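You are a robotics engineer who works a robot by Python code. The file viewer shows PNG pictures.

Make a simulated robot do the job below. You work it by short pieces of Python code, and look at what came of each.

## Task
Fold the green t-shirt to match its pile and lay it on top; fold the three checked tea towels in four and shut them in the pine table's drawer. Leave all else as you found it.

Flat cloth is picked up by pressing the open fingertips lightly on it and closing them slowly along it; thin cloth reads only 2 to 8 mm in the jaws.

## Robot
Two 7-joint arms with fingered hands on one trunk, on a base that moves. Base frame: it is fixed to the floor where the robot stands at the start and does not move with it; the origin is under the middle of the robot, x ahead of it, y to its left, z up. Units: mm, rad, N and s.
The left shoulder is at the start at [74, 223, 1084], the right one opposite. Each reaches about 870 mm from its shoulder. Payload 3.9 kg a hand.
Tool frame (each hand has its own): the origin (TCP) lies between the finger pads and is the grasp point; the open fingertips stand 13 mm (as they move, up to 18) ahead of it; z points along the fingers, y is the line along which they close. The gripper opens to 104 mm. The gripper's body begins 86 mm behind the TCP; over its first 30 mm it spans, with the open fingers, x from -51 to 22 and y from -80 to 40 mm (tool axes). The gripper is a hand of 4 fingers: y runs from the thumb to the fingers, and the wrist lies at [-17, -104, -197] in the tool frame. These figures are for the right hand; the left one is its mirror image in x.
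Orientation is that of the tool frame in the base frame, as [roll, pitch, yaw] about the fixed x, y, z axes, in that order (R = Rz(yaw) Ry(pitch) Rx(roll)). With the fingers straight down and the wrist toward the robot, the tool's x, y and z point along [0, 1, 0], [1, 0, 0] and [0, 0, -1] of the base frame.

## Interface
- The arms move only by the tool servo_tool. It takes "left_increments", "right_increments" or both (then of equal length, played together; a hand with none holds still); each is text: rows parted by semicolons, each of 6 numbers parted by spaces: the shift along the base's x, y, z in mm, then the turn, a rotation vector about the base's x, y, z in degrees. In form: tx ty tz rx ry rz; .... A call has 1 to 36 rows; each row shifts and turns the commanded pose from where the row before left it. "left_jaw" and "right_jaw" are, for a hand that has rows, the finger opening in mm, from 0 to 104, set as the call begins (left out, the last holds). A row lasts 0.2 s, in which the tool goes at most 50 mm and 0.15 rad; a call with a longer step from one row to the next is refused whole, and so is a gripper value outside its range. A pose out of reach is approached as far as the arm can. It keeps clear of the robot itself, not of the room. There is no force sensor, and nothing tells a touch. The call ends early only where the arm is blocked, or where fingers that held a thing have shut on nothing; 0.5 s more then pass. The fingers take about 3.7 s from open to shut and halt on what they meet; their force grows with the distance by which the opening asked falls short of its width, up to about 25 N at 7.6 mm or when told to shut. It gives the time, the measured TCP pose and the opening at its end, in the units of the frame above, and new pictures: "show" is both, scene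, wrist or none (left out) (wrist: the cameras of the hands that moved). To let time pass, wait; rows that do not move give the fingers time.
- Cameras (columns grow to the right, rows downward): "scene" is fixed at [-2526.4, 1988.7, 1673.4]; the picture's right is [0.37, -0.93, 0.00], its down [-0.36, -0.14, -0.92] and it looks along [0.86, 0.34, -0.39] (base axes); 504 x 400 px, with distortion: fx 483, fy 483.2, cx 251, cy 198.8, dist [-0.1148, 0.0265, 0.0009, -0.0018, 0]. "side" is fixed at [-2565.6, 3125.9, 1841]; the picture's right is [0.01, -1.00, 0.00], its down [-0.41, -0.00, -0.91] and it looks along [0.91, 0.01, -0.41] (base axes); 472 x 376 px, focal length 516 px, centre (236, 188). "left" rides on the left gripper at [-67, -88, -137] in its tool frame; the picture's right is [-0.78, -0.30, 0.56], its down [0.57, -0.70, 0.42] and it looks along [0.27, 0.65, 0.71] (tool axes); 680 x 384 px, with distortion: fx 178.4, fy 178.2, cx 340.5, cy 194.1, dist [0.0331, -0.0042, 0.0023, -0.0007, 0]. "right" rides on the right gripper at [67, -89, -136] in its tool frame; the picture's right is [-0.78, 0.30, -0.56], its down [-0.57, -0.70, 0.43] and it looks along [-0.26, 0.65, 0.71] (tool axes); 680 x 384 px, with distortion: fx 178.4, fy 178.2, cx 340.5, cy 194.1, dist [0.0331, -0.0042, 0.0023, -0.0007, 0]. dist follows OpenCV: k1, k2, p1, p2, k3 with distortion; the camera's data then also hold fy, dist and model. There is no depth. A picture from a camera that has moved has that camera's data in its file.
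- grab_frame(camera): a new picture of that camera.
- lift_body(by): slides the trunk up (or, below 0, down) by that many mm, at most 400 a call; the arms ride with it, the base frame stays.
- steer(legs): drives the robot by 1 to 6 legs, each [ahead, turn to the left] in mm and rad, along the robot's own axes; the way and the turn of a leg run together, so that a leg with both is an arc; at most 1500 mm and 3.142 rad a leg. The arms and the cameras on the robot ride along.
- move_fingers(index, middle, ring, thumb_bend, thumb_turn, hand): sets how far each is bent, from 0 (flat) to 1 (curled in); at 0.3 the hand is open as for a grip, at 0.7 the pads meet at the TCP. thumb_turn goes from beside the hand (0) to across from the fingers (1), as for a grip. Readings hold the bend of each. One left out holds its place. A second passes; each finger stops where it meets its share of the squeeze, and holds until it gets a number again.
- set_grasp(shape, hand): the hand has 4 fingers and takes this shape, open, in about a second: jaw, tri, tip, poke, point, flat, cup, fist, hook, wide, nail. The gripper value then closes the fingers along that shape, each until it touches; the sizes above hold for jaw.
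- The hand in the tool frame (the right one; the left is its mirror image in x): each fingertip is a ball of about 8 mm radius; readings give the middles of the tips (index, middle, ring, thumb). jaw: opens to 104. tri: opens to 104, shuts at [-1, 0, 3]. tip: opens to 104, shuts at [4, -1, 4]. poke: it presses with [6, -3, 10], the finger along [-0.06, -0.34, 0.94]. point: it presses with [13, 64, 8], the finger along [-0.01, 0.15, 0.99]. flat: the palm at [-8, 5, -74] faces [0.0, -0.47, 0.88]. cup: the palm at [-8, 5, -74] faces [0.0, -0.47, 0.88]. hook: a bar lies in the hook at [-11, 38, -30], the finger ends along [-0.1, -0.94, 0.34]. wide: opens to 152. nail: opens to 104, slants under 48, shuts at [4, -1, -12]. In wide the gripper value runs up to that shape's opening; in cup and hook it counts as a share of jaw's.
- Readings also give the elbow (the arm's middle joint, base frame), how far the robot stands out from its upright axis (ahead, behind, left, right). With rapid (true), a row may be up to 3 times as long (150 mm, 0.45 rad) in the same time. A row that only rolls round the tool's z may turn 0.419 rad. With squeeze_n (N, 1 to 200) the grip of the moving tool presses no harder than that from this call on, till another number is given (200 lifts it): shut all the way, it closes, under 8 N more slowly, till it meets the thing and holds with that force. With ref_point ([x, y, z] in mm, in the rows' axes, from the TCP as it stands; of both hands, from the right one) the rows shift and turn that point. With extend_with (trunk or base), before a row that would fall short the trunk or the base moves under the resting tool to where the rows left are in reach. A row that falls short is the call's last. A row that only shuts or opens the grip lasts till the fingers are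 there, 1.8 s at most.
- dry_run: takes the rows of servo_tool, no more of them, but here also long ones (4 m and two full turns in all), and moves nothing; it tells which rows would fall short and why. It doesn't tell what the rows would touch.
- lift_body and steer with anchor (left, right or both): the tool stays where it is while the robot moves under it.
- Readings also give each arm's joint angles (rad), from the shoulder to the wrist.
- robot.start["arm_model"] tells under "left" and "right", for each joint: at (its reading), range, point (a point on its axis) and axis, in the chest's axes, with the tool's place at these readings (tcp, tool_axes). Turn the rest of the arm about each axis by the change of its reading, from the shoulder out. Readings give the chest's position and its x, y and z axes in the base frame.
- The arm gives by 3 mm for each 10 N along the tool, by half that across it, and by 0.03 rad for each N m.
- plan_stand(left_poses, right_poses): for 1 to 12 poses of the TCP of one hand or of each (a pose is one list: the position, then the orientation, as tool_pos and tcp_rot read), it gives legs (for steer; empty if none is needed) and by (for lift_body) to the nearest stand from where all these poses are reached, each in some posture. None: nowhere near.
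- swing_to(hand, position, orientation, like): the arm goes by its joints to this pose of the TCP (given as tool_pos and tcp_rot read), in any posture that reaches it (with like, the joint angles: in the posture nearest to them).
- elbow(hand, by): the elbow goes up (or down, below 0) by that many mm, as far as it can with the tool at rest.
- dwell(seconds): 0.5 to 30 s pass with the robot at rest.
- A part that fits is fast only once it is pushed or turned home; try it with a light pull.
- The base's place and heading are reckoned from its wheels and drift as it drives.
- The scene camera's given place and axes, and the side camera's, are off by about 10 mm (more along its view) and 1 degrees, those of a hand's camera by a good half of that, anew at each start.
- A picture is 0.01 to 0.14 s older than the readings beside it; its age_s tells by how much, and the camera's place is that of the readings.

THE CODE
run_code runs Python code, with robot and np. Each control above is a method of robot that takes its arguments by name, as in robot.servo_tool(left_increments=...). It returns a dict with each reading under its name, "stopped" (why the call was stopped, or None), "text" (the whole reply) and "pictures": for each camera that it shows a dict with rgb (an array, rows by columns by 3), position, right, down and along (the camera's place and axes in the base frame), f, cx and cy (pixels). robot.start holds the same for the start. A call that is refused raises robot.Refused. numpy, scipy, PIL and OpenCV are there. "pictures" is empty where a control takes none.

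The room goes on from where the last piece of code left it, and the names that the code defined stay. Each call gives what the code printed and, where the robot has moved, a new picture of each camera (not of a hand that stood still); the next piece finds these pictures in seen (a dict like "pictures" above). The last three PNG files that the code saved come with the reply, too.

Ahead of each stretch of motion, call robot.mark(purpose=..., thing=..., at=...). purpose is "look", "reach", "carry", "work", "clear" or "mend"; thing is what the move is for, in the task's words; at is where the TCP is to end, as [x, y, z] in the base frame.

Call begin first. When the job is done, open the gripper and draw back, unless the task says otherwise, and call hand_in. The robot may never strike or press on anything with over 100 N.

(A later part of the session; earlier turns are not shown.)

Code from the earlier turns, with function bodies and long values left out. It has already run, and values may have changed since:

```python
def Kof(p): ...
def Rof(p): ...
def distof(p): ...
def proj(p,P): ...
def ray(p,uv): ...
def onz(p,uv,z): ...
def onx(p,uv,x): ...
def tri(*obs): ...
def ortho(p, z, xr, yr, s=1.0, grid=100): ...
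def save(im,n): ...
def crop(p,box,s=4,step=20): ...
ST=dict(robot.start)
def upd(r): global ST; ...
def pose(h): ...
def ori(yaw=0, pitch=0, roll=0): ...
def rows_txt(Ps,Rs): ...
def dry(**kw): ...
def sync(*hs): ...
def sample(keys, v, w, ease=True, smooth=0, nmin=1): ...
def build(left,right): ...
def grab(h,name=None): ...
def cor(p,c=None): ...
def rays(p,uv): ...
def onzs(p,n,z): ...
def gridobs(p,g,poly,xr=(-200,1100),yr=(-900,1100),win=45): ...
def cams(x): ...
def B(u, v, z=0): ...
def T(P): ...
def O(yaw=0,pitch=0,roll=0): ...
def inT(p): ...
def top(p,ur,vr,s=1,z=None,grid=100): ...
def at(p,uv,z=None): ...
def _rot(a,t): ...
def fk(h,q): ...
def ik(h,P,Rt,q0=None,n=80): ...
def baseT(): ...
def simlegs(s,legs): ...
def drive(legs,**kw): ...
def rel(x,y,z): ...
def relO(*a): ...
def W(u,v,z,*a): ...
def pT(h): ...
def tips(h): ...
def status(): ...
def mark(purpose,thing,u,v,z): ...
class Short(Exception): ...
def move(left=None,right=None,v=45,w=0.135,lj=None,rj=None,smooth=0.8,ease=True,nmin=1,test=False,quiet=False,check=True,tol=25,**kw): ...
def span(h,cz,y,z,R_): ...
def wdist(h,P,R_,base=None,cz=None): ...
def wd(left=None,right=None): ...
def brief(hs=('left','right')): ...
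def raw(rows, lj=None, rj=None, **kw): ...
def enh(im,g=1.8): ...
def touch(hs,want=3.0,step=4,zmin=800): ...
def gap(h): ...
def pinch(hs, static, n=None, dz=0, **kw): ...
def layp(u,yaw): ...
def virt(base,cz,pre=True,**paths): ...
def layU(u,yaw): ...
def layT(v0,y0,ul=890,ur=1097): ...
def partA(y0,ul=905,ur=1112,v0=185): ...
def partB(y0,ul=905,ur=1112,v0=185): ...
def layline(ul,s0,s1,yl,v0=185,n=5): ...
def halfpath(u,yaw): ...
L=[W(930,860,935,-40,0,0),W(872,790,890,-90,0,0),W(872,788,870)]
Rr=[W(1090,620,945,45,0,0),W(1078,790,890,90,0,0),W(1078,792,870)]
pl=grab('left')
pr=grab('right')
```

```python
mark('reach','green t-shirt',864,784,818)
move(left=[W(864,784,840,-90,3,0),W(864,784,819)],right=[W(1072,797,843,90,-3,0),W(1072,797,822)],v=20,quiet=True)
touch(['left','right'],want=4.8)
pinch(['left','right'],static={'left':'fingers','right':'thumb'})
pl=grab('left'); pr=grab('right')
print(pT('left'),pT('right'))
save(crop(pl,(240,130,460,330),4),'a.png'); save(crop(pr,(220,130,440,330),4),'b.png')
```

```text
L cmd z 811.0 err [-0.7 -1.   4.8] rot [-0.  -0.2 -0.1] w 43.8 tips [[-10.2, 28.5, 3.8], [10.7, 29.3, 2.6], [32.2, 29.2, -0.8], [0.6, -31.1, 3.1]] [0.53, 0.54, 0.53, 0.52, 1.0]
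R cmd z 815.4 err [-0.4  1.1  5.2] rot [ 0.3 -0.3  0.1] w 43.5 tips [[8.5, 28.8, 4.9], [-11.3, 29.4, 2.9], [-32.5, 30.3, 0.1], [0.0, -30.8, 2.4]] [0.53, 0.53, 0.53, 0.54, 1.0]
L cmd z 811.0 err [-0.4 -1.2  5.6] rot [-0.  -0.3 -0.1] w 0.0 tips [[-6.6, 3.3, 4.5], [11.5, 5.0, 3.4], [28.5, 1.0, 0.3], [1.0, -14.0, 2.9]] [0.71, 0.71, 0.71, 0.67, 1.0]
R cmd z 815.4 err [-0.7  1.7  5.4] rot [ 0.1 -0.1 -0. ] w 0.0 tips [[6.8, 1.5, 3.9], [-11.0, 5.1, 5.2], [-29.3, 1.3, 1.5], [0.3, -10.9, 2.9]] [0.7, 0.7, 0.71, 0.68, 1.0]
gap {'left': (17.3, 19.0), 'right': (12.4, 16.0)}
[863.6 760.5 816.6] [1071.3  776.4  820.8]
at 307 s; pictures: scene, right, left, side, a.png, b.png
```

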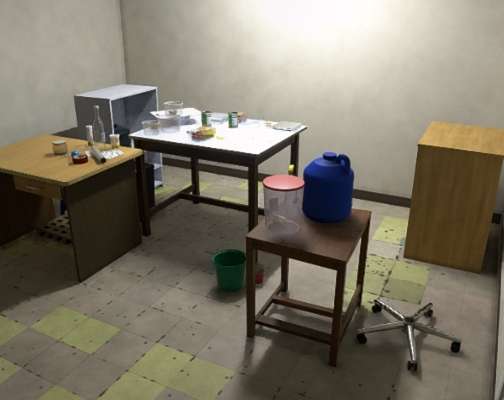

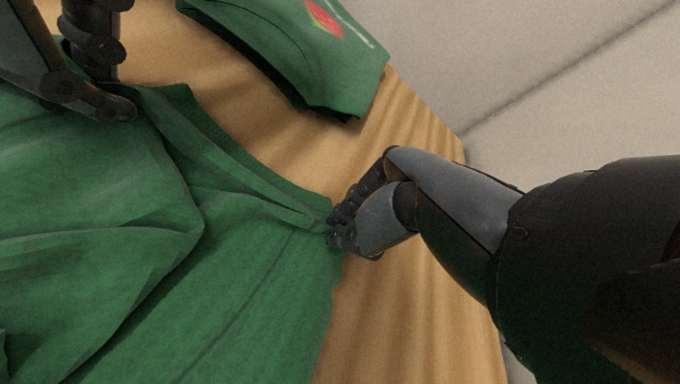

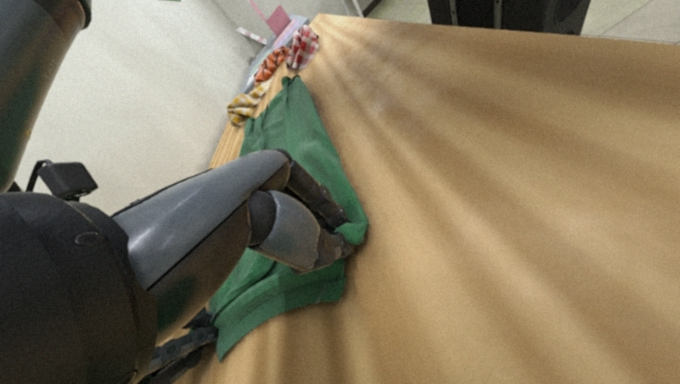

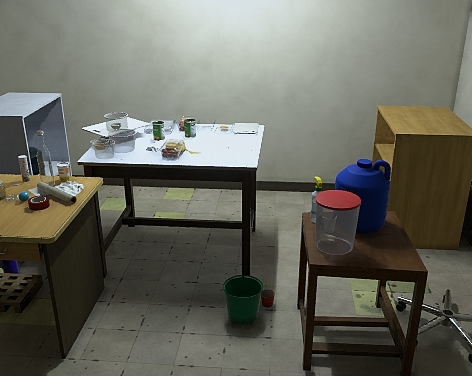

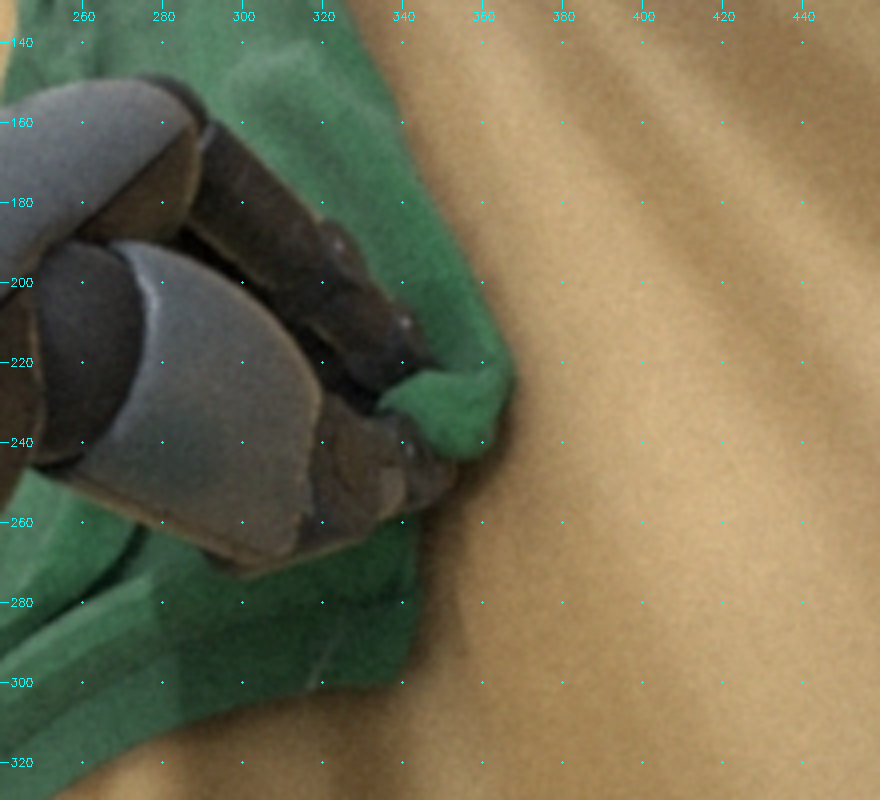

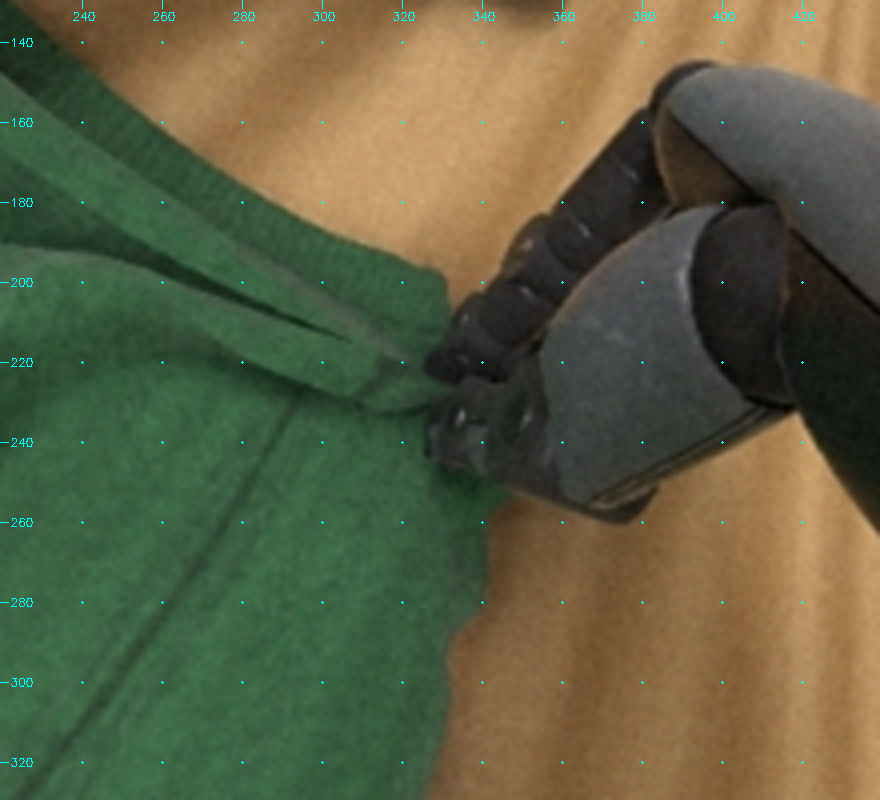

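```python
mark('work','green t-shirt',862,217,845)
L=[W(863,750,845),W(862,715,875,-90,0,0),W(862,600,897),W(862,420,897),W(862,300,872),W(862,250,858)]
Rr=[W(1072,765,849),W(1073,728,879,90,0,0),W(1074,606,901),W(1074,415,901),W(1074,289,876),W(1074,237,862)]
move(left=L,right=Rr,v=[16,22,30,30,28,22])
pl=grab('left'); pr=grab('right')
save(top(pl,(760,1200),(80,620),1.8,z=820,grid=50),'a.png');save(top(pr,(760,1200),(80,620),1.8,z=820,grid=50),'b.png')
```

```text
L T [861.9 250.2 857.5] err [-0.1  0.2 -0.5] rerr 0.4 w 0.0 elb [ 746.  677. 1016.] q [0.59, -0.05, -1.35, 1.68, 0.67, -1.14, -0.18]
   tips [[-6.6, 3.3, 4.5], [10.9, 5.3, 3.6], [28.5, 1.0, 0.3], [0.4, -13.3, 4.0]]
R T [1073.8  236.9  861.7] err [-0.2 -0.1 -0.3] rerr 0.1 w 0.0 elb [ 830.   15. 1264.] q [0.69, 1.58, -1.17, 1.84, 2.24, -0.76, -1.35]
   tips [[7.0, 2.7, 4.5], [-11.3, 4.9, 4.9], [-29.3, 1.3, 1.5], [-0.7, -9.9, 2.5]]
t 312.7 baseT [555.5 465.3] 13.1 chest z 1254.2
at 313 s; pictures: scene, right, left, side, a.png, b.png
```

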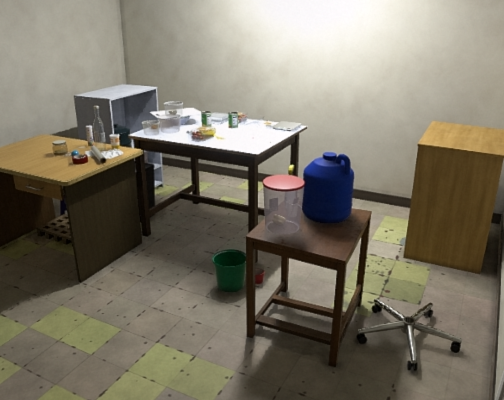

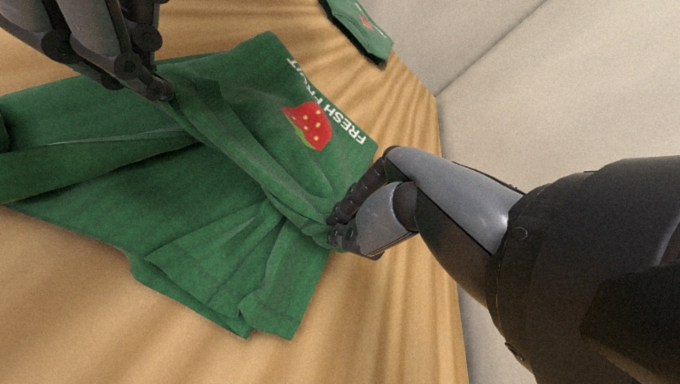

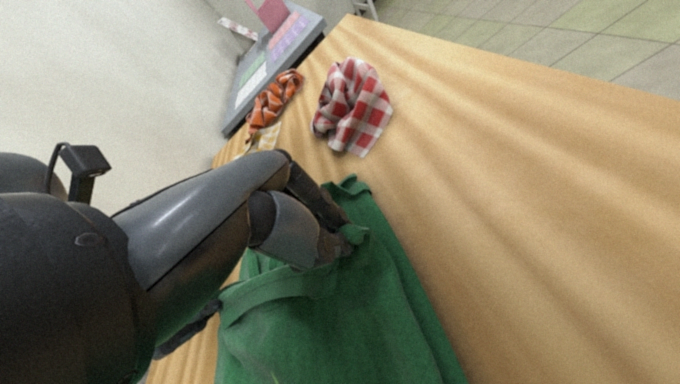

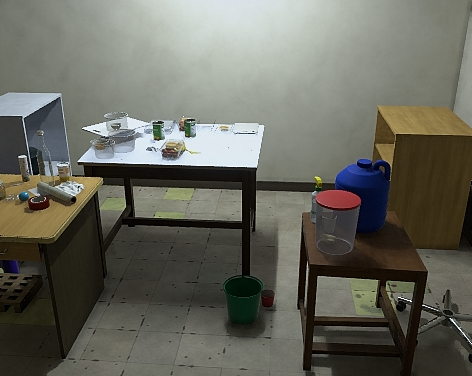

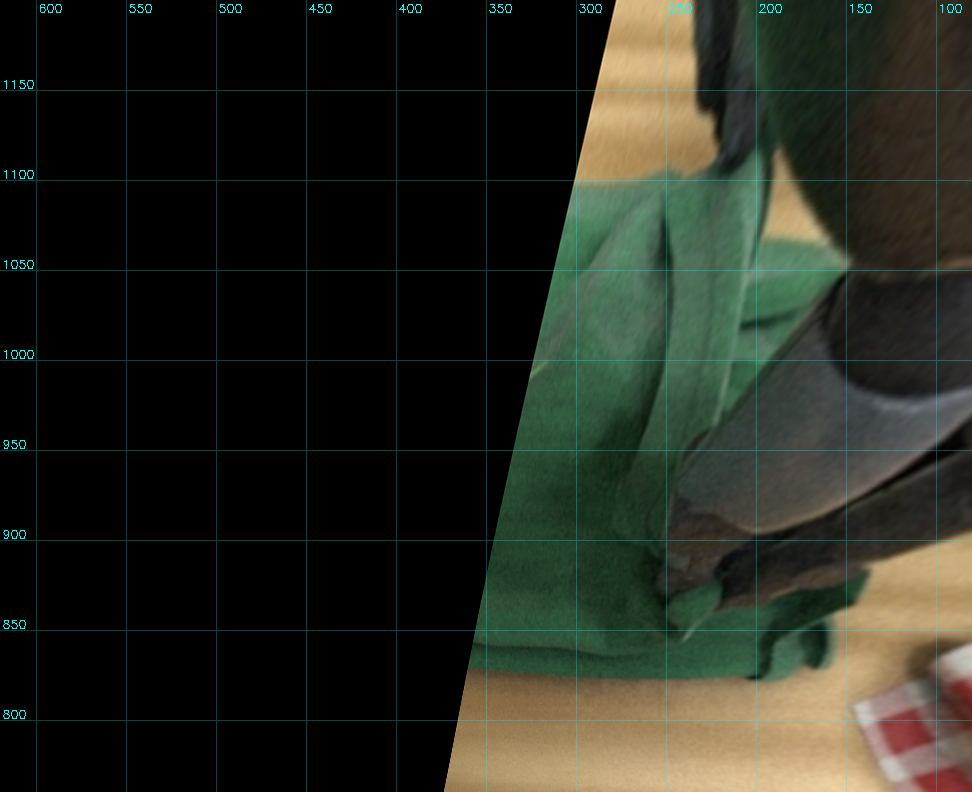

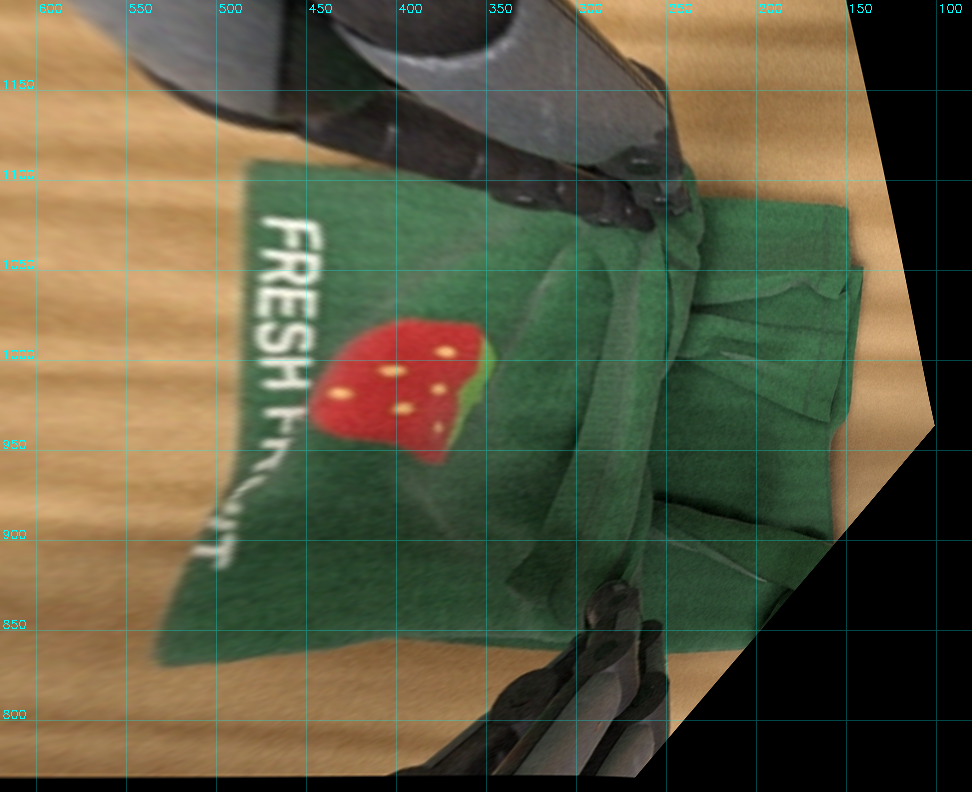

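```python
save(crop(dict(pr,rgb=enh(pr['rgb'],0.7)),(130,0,430,200),4),'a.png')
print(inT(pr)['position'])
for uv in [(270,31),(378,143),(300,62),(322,85)]:
    print(uv,[at(pr,uv,z).round() for z in (810,825,840)])
```

```text
[1011.4  147.2  996.6]
(270, 31) [array([822., 552., 810.]), array([837., 520., 825.]), array([852., 487., 840.])]
(378, 143) [array([1115.,  508.,  810.]), array([1107.,  479.,  825.]), array([1099.,  450.,  840.])]
(300, 62) [array([894., 542., 810.]), array([903., 511., 825.]), array([913., 479., 840.])]
(322, 85) [array([951., 533., 810.]), array([956., 502., 825.]), array([961., 471., 840.])]
at 313 s; pictures: a.png
```

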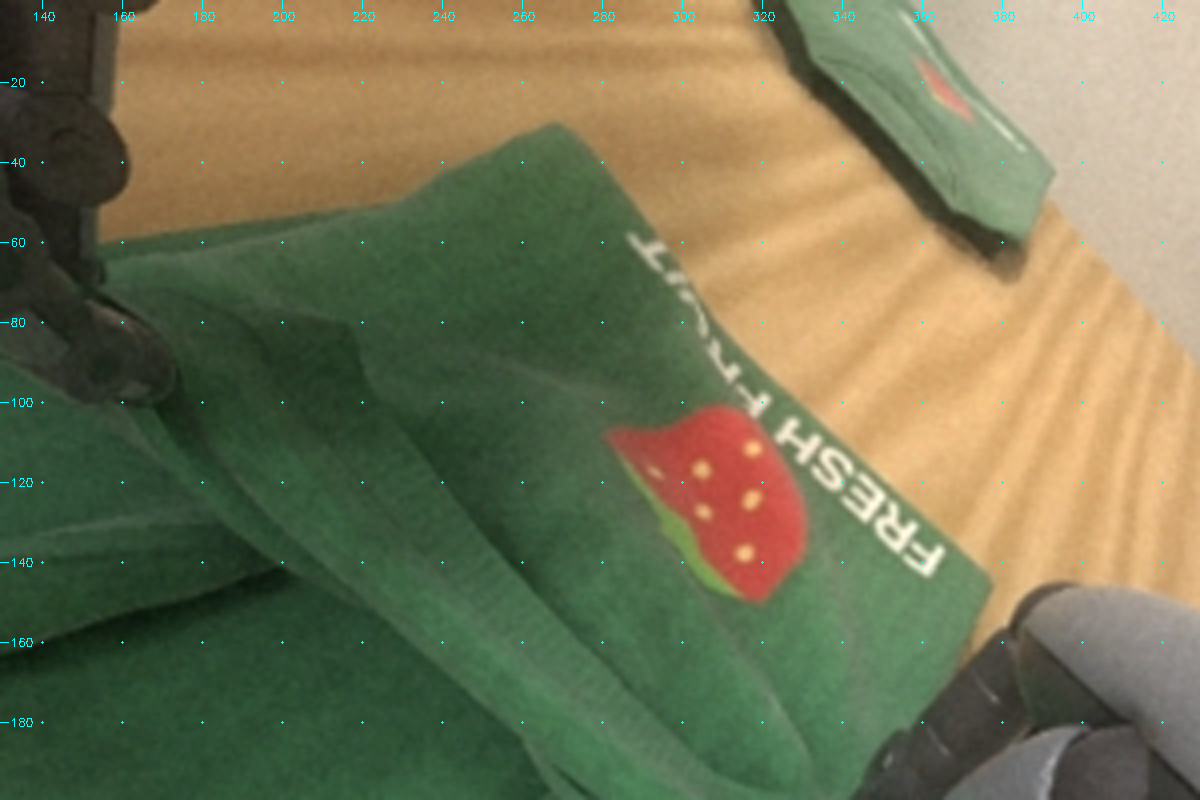

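```python
mark('work','green t-shirt',860,210,845)
L=[W(861,243,895),W(860,230,925),W(860,217,895),W(860,210,845)]
Rr=[W(1074,231,899),W(1074,219,929),W(1074,206,899),W(1074,199,849)]
if move(left=L,right=Rr,v=18,test=True): move(left=L,right=Rr,v=18)
pl=grab('left'); pr=grab('right')
save(top(pl,(760,1200),(80,620),1.8,z=822,grid=50),'a.png');save(top(pr,(760,1200),(80,620),1.8,z=822,grid=50),'b.png')
```

```text
11 rows: every row is in reach
L T [859.9 210.  845. ] err [-0.1  0.   0. ] rerr 0.2 w 0.0 elb [ 835.  657. 1108.] q [1.08, -0.1, -1.64, 1.54, 0.89, -0.77, 0.19]
   tips [[-6.6, 3.3, 4.5], [10.9, 5.3, 3.6], [28.5, 1.0, 0.3], [0.4, -13.3, 4.0]]
R T [1073.9  199.1  848.3] err [-0.1  0.1 -0.7] rerr 0.1 w 0.0 elb [ 826.   13. 1261.] q [0.64, 1.58, -1.16, 1.74, 2.32, -0.8, -1.5]
   tips [[7.0, 2.7, 4.5], [-11.3, 4.9, 4.9], [-29.3, 1.3, 1.5], [-0.7, -9.9, 2.5]]
t 315.4 baseT [555.5 465.3] 13.1 chest z 1254.2
at 315 s; pictures: scene, right, left, side, a.png, b.png
```

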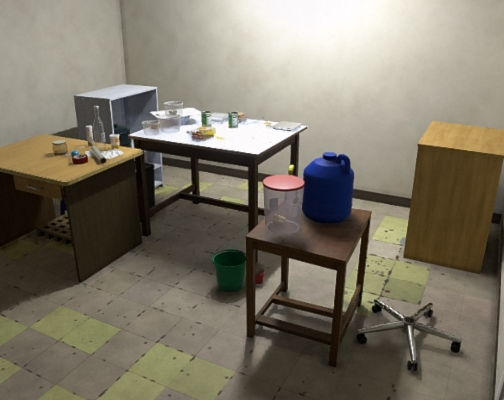

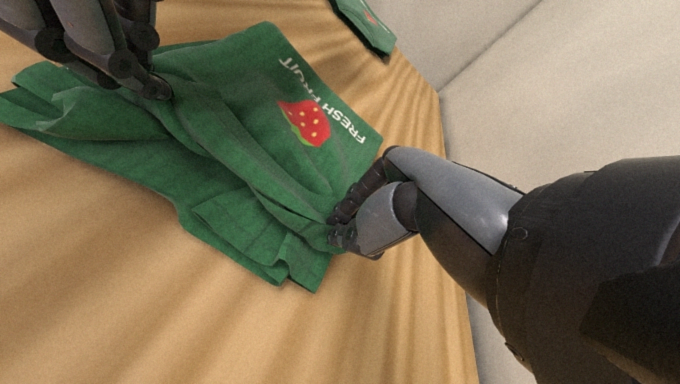

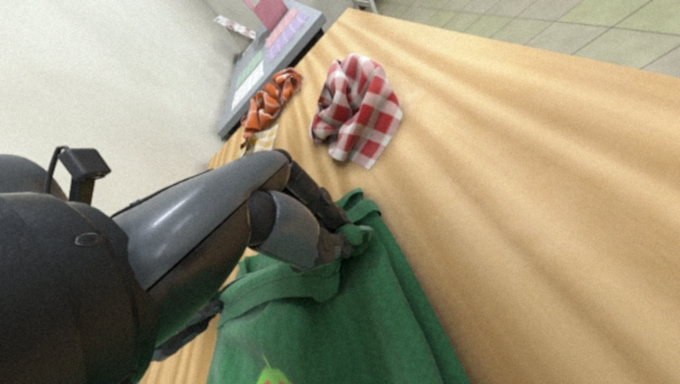

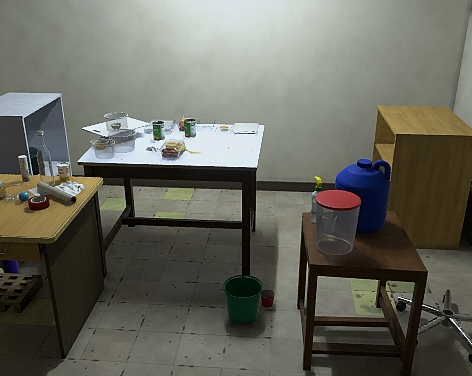

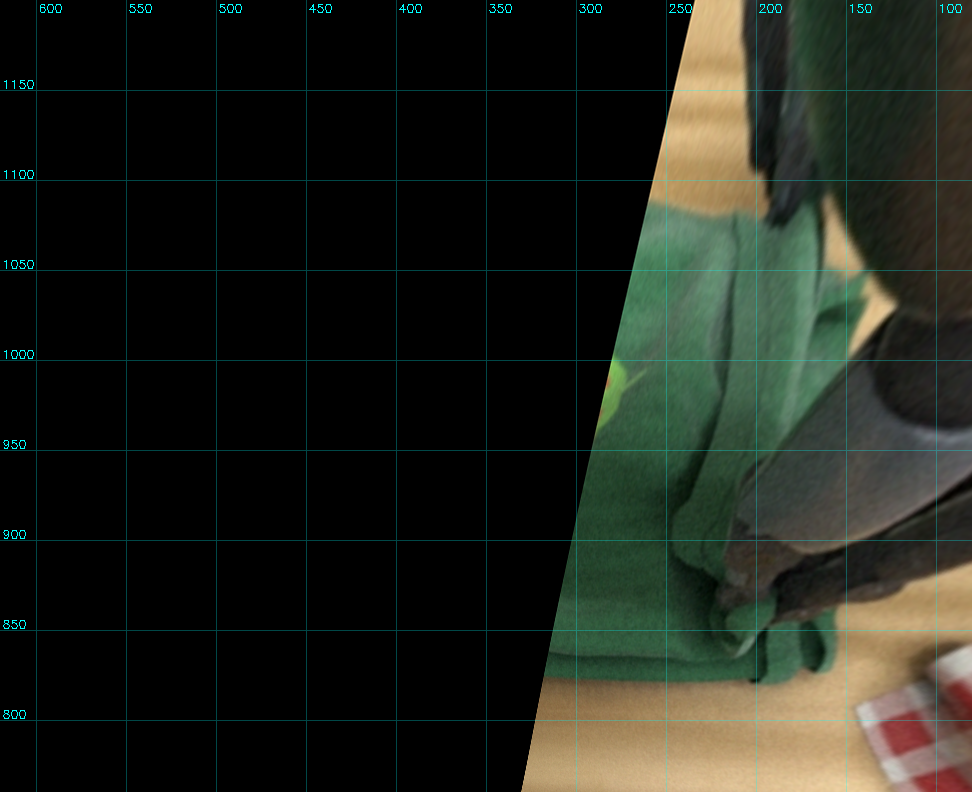

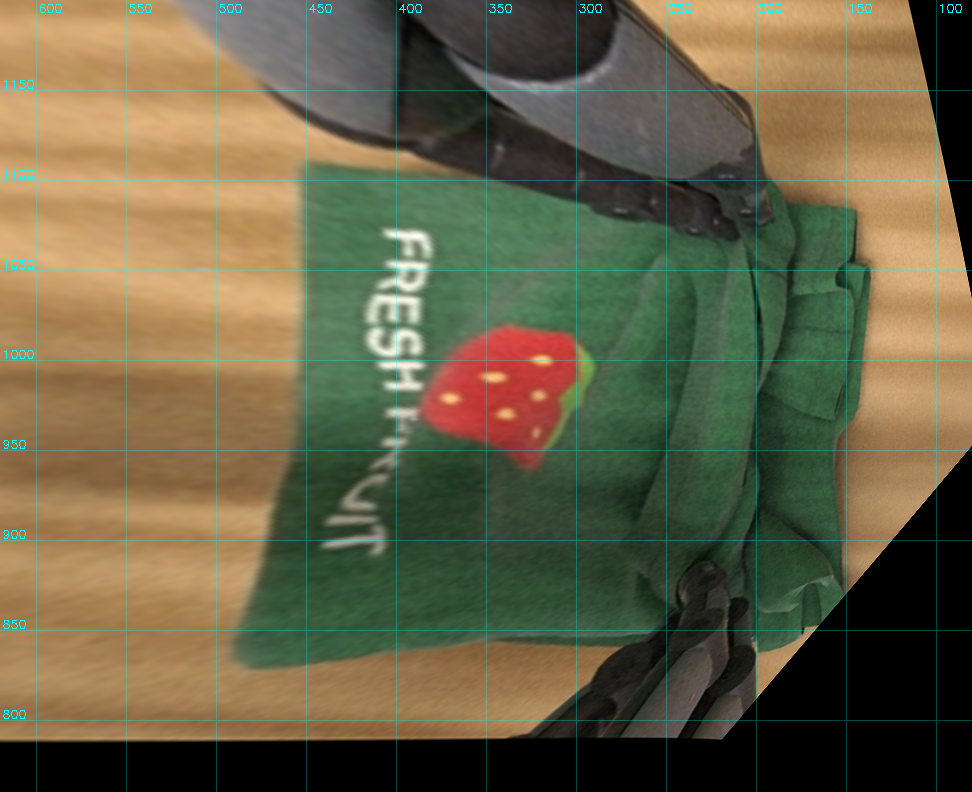

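```python
L=[W(860,185,870),W(865,250,930,-60,0,0),W(875,400,940,10,0,0),W(878,440,905,56,-5,0)]
Rr=[W(1074,175,874),W(1074,250,930),W(1074,400,930),W(1074,440,905,90,-5,0)]
ok=move(left=L,right=Rr,test=True)
print(virt((456,695,54),1330,left=[W(790,900,1190,56,0,0),W(790,950,1100),W(790,1100,930),W(790,1225,865)],right=[W(990,900,1190,90,0,0),W(990,950,1100),W(990,1100,930),W(990,1225,865)]))
```

```text
22 rows: left hand would fall short: row 11 (row 11: the arm would meet the robot's body; short by 8.0 mm and 0.07 rad; another posture of the arm reaches the last pose; with extend_with the robot looks for a place from which the rows are in reach)
every row is in reach
at 315 s; pictures: scene, side
```

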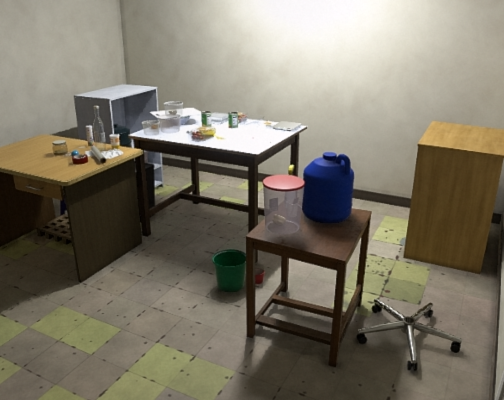

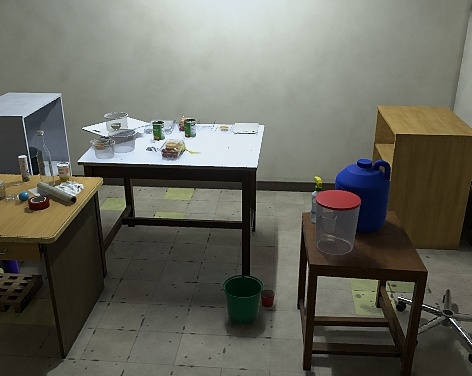

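```python
for (a,b) in [((890,400,915,-50),(915,480,915,10)),((890,450,915,-60),(910,540,915,0)),((900,450,915,-60),(930,520,915,0))]:
    L=[W(860,185,870),W(*a,0,0),W(*b,0,0),W(878,445,900,56,-5,0)]
    Rr=[W(1074,175,874),W(1080,260,925),W(1085,360,925),W(1074,440,905,90,-5,0)]
    ok=move(left=L,right=Rr,test=True)
    if ok: break
print(ok,a,b)
```

```text
22 rows: every row is in reach
True (890, 400, 915, -50) (915, 480, 915, 10)
at 315 s; pictures: scene, side
```

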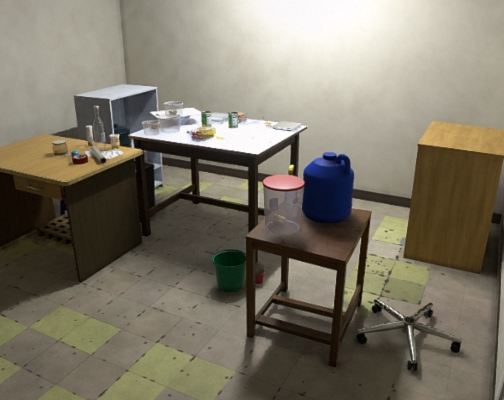

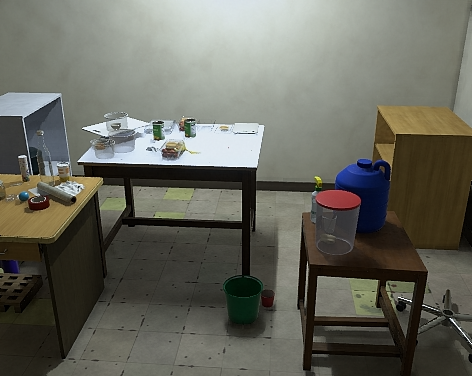

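```python
mark('clear','green t-shirt',860,185,870)
raw({'left':[(0,-2.8,0)]*7,'right':[(0,-2.8,0)]*7},lj=46,rj=46)
mark('reach','green t-shirt',878,445,900)
L=[W(860,183,880),W(890,400,915,-50,0,0),W(915,480,915,10,0,0),W(878,445,900,56,-5,0)]
Rr=[W(1074,172,884),W(1080,260,925),W(1085,360,925),W(1074,440,905,90,-5,0)]
move(left=L,right=Rr,v=[20,45,45,40])
pl=grab('left'); pr=grab('right')
save(top(pl,(760,1200),(80,620),1.8,z=822,grid=50),'a.png');save(top(pr,(760,1200),(80,620),1.8,z=822,grid=50),'b.png')
```

```text
L T [877.8 444.1 899.3] err [-0.2 -0.9 -0.7] rerr 0.2 w 45.5 elb [ 860.  727. 1150.] q [1.21, 0.17, -1.66, 2.06, 0.94, -2.0, 2.91]
   tips [[-10.5, 31.1, 3.8], [11.0, 31.0, 4.0], [31.3, 31.3, 1.5], [0.9, -31.8, 3.0]]
R T [1074.6  440.6  904.9] err [ 0.6  0.6 -0.1] rerr 0.2 w 44.9 elb [ 908.   78. 1231.] q [0.98, 1.24, -1.29, 2.03, 1.58, -0.75, -0.45]
   tips [[10.3, 30.7, 3.9], [-11.1, 31.5, 4.4], [-32.2, 31.0, 0.0], [0.2, -31.5, 3.1]]
t 322.2 baseT [555.5 465.3] 13.1 chest z 1254.2
at 322 s; pictures: scene, right, left, side, a.png, b.png
```

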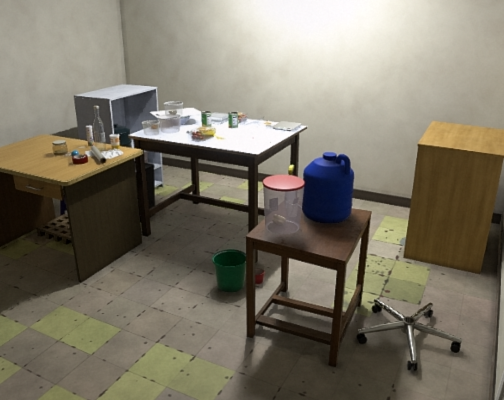

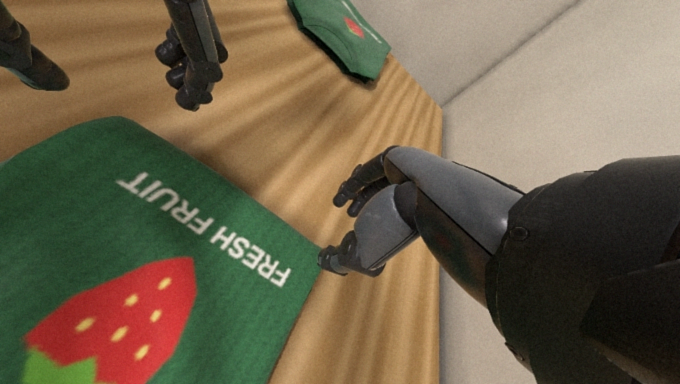

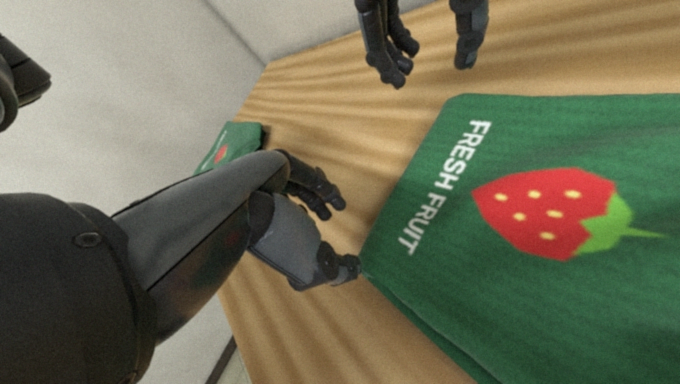

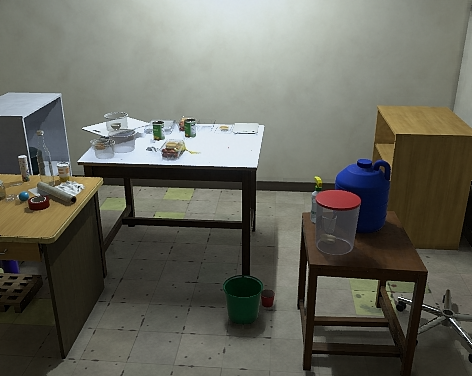

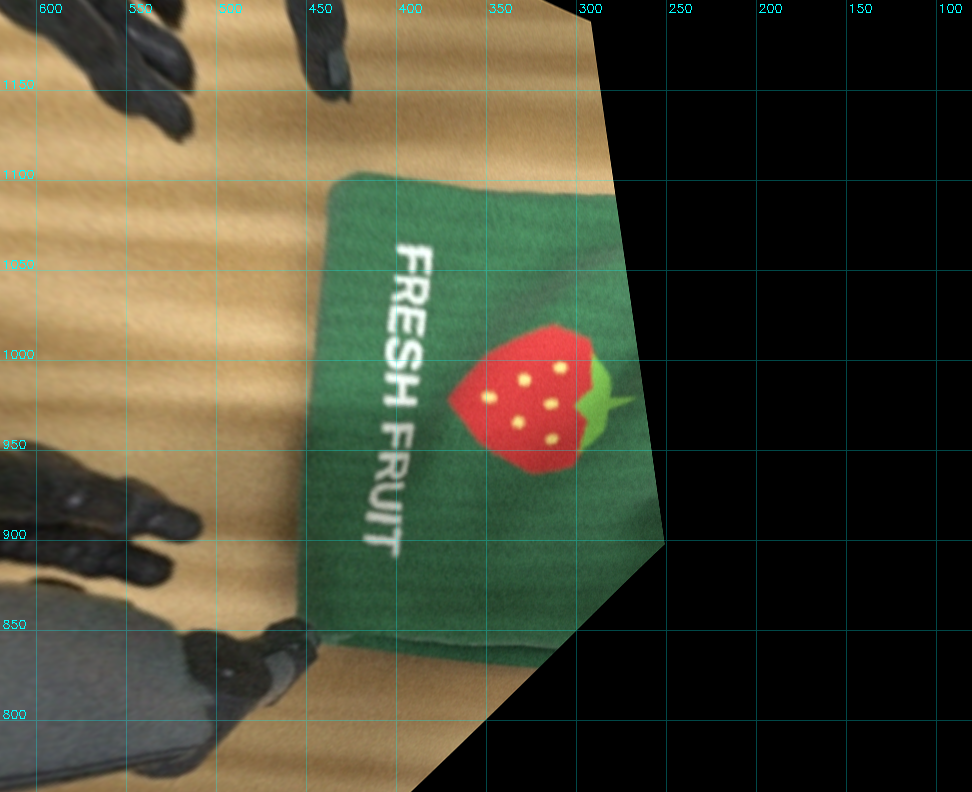

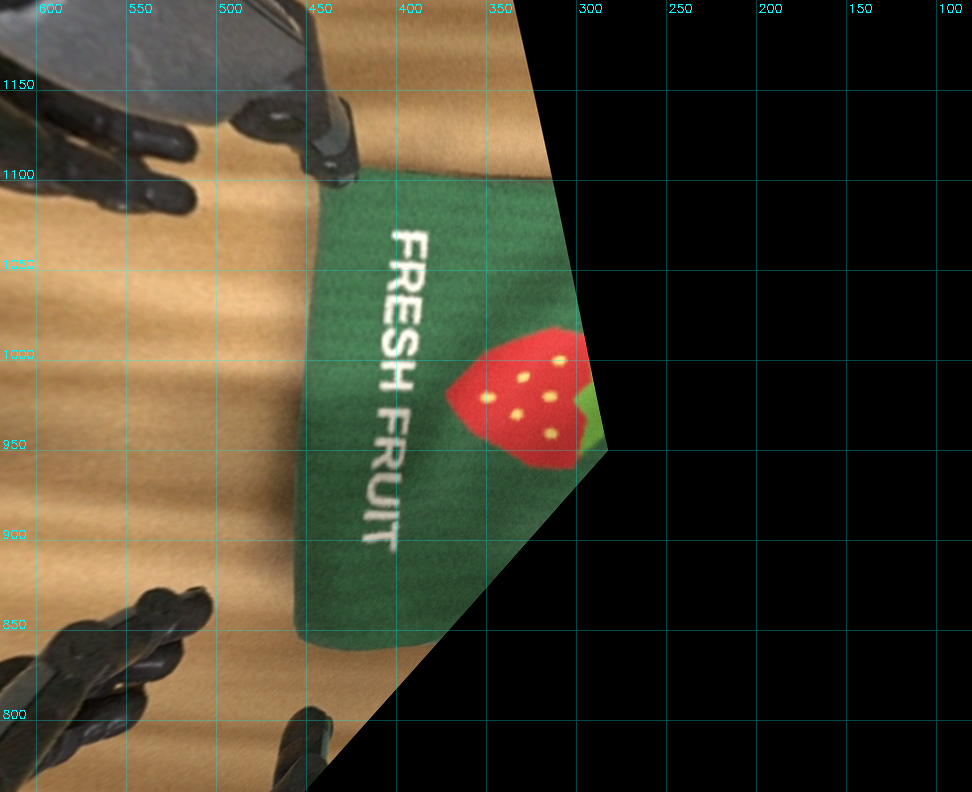

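```python
print([ (j['range']) for j in robot.start['arm_model']['left']['joints']] if 'joints' in robot.start['arm_model']['left'] else robot.start['arm_model']['left'].keys())
L=[W(885,445,850,56,-8,0),W(885,445,815),W(872,426,815),W(872,415,880,56,0,0),W(872,370,1000),W(872,300,1110)]
Rr=[W(1072,434,854,90,-8,0),W(1072,434,819),W(1072,411,819),W(1072,400,884,90,0,0),W(1072,355,1004),W(1072,290,1114)]
move(left=L,right=Rr,test=True)
move(left=L[:4],right=Rr[:4],test=True)
```

```text
dict_keys(['at', 'range', 'point', 'axis', 'slides', 'tcp', 'tool_axes'])
12 rows: left hand would fall short: row 5, 6, 7, 8, 9, 10, 11, 12 (row 5: the arm would meet the robot's body; short by 4.0 mm and 0.0 rad; no clear posture reaches the last pose from here; it does with the tool turned by [-0.209, 0.157, 0.0] rad about the base axes; with extend_with the robot looks for a place from which the rows are in reach)
6 rows: left hand would fall short: row 6 (row 6: the arm would meet the robot's body; short by 5.0 mm and 0.017 rad; the last pose is in reach with the trunk moved by -50.0 mm; with extend_with the robot looks for a place from which the rows are in reach)
at 322 s; pictures: scene, side
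```

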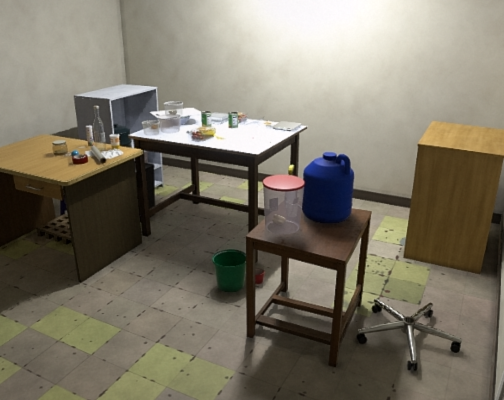

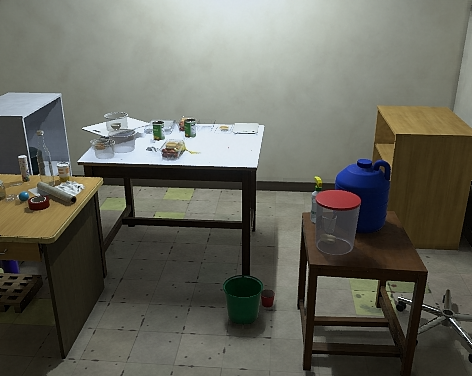

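```python
print(robot.start['arm_model']['left']['range'])
def pair(c,ang,z,half=100):
    d=np.array([np.cos(np.radians(ang)),np.sin(np.radians(ang))])
    l=np.array(c)-half*d; r=np.array(c)+half*d
    return W(l[0],l[1],z,56+ang,0,0),W(r[0],r[1],z+3,90+ang,0,0)
for back in (80,120,160):
    st=(555.5-back*np.cos(np.radians(13.1)),465.3-back*np.sin(np.radians(13.1)),13.1)
    L=[W(878,445,900,56,-5,0),W(885,445,815,56,-8,0),W(872,426,815),W(872,415,880,56,0,0),W(872,370,1000),W(872,320,1110)]
    Rr=[W(1074,440,905,90,-5,0),W(1072,434,819,90,-8,0),W(1072,411,819),W(1072,400,884,90,0,0),W(1072,355,1004),W(1072,305,1114)]
    print(back,virt(st,1254,left=L,right=Rr))
    print(back,'nopre',virt(st,1254,pre=False,left=L,right=Rr))
```

```text
[[-1.15192, 2.96706], [-0.40143, 2.56563], [-2.56563, 2.56563], [0.03491, 2.51327], [-2.86234, 2.86234], [-2.00713, 2.00713], [-3.00197, 3.00197]]
80 every row is in reach
80 nopre every row is in reach
120 every row is in reach
120 nopre every row is in reach
160 every row is in reach
160 nopre every row is in reach
at 322 s; pictures: scene, side
```

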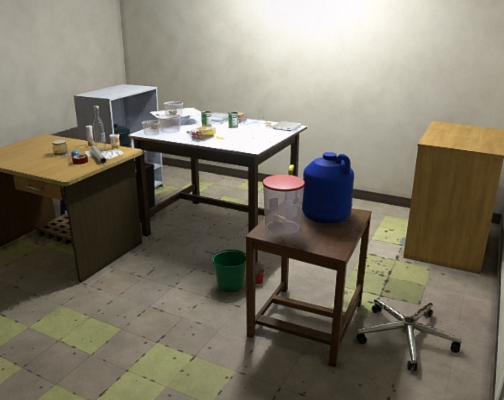

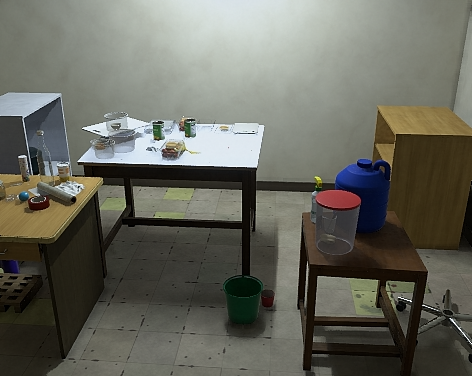

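```python
mark('reach','green t-shirt',885,445,818)
drive([(-130,0)],anchor='both'); status()
pl=grab('left'); pr=grab('right')
save(top(pl,(760,1200),(240,620),1.8,z=822,grid=50),'a.png');save(top(pr,(760,1200),(240,620),1.8,z=822,grid=50),'b.png')
L=[W(885,445,850,56,-8,0),W(885,445,815),W(872,426,815),W(872,415,880,56,0,0),W(872,370,1000),W(872,300,1110)]
Rr=[W(1072,434,854,90,-8,0),W(1072,434,819),W(1072,411,819),W(1072,400,884,90,0,0),W(1072,355,1004),W(1072,290,1114)]
move(left=L,right=Rr,test=True)
```

```text
steer None baseT [430.8 440.4] 12.736919309991388 out [690.0, 240.0, 290.0, 450.0]
L T [879.7 443.  899.7] err [0. 0. 0.] rerr 0.0 w 45.5 elb [ 744.  716. 1180.] q [1.29, 0.26, -1.6, 1.79, 0.92, -1.8, 2.58]
   tips [[-10.5, 31.1, 3.8], [11.0, 31.0, 4.0], [31.3, 31.3, 1.5], [0.9, -31.8, 3.0]]
R T [1075.7  438.5  904.5] err [0. 0. 0.] rerr 0.0 w 44.9 elb [ 830.  133. 1204.] q [1.09, 0.9, -1.22, 1.41, 1.8, -0.94, -0.79]
   tips [[10.3, 30.7, 3.9], [-11.1, 31.5, 4.4], [-32.2, 31.0, 0.0], [0.2, -31.5, 3.1]]
t 325.4 baseT [430.8 440.4] 12.7 chest z 1255.2
12 rows: left hand would fall short: row 12 (row 12: the arm would meet the robot's body; short by 11.0 mm and 0.0 rad; no clear posture reaches the last pose from here; it does with the tool turned by [-0.209, 0.157, 0.0] rad about the base axes; with extend_with the robot looks for a place from which the rows are in reach)
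at 325 s; pictures: scene, side, a.png, b.png
```

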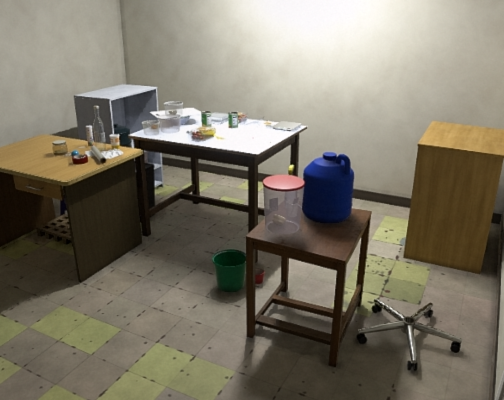

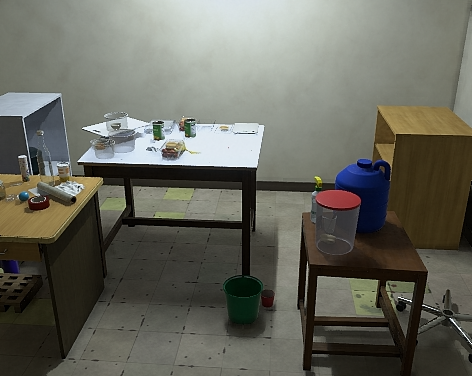

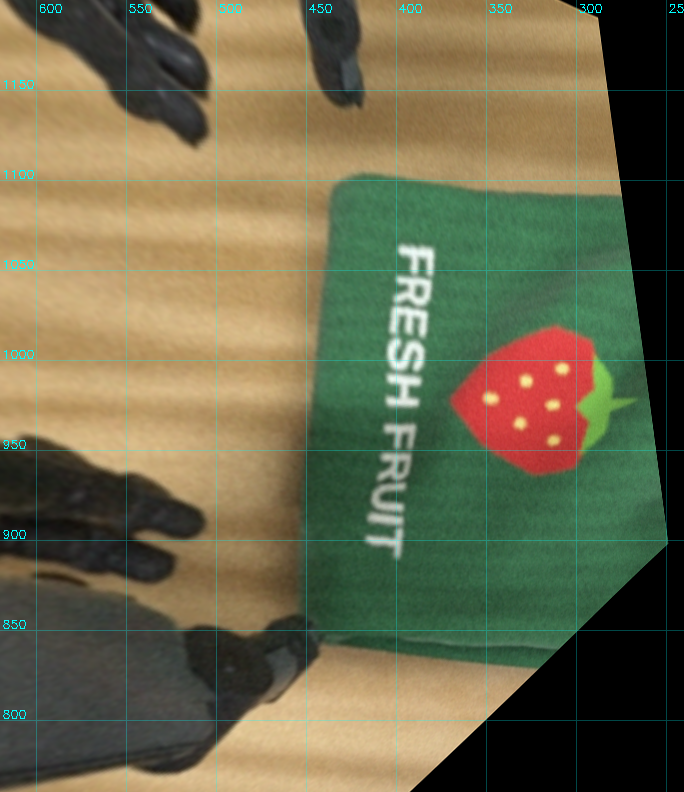

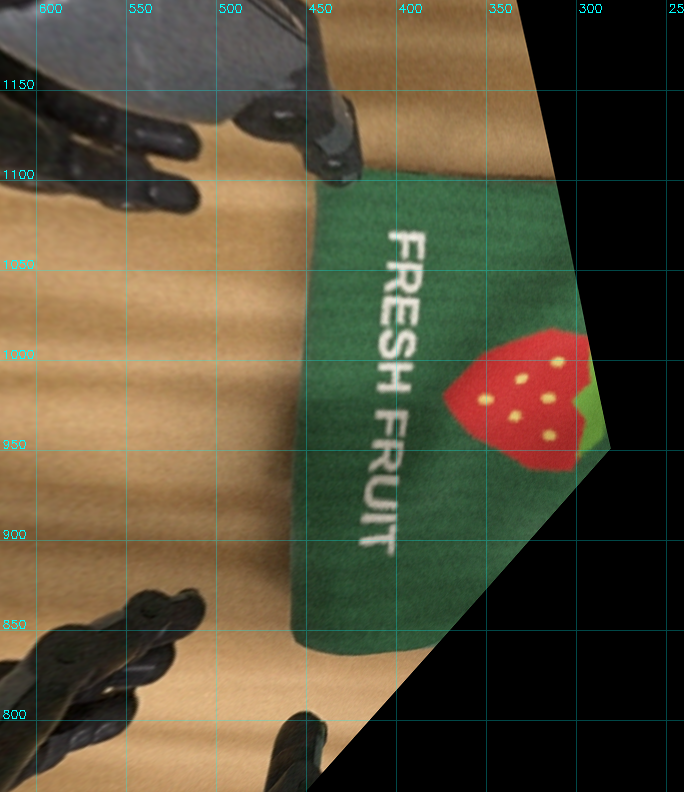

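```python
move(left=[W(885,444,850,56,-8,0),W(885,444,822)],right=[W(1072,435,854,90,-8,0),W(1072,435,826)],v=[30,16],quiet=True)
touch(['left','right'],want=5)
pl=grab('left'); pr=grab('right')
save(crop(pl,(240,130,460,330),4),'a.png'); save(crop(pr,(220,130,440,330),4),'b.png')
print(tips('left'),tips('right'))
```

```text
L cmd z 810.1 err [-1.  -0.4  4.5] rot [-0.1 -0.2  0.2] w 46.1 tips [[-10.1, 29.7, 3.5], [11.0, 31.0, 4.0], [31.3, 31.3, 1.5], [0.2, -31.9, 2.8]] [0.52, 0.52, 0.52, 0.52, 1.0]
R cmd z 818.0 err [-0.1  0.6  4.4] rot [ 0.4 -0.1 -0.1] w 46.4 tips [[10.1, 30.5, 4.0], [-11.1, 31.5, 4.4], [-32.2, 31.0, 0.0], [-0.4, -31.9, 2.4]] [0.53, 0.52, 0.52, 0.5, 1.0]
[[908.5 462.  807. ]
 [891.6 474.8 806.3]
 [875.1 486.6 808.6]
 [866.1 417.1 816.3]] [[1061.9  465.3  814.4]
 [1083.1  466.2  813.9]
 [1104.2  466.3  818.4]
 [1072.3  403.6  824.2]]
at 329 s; pictures: scene, right, left, side, a.png, b.png
```

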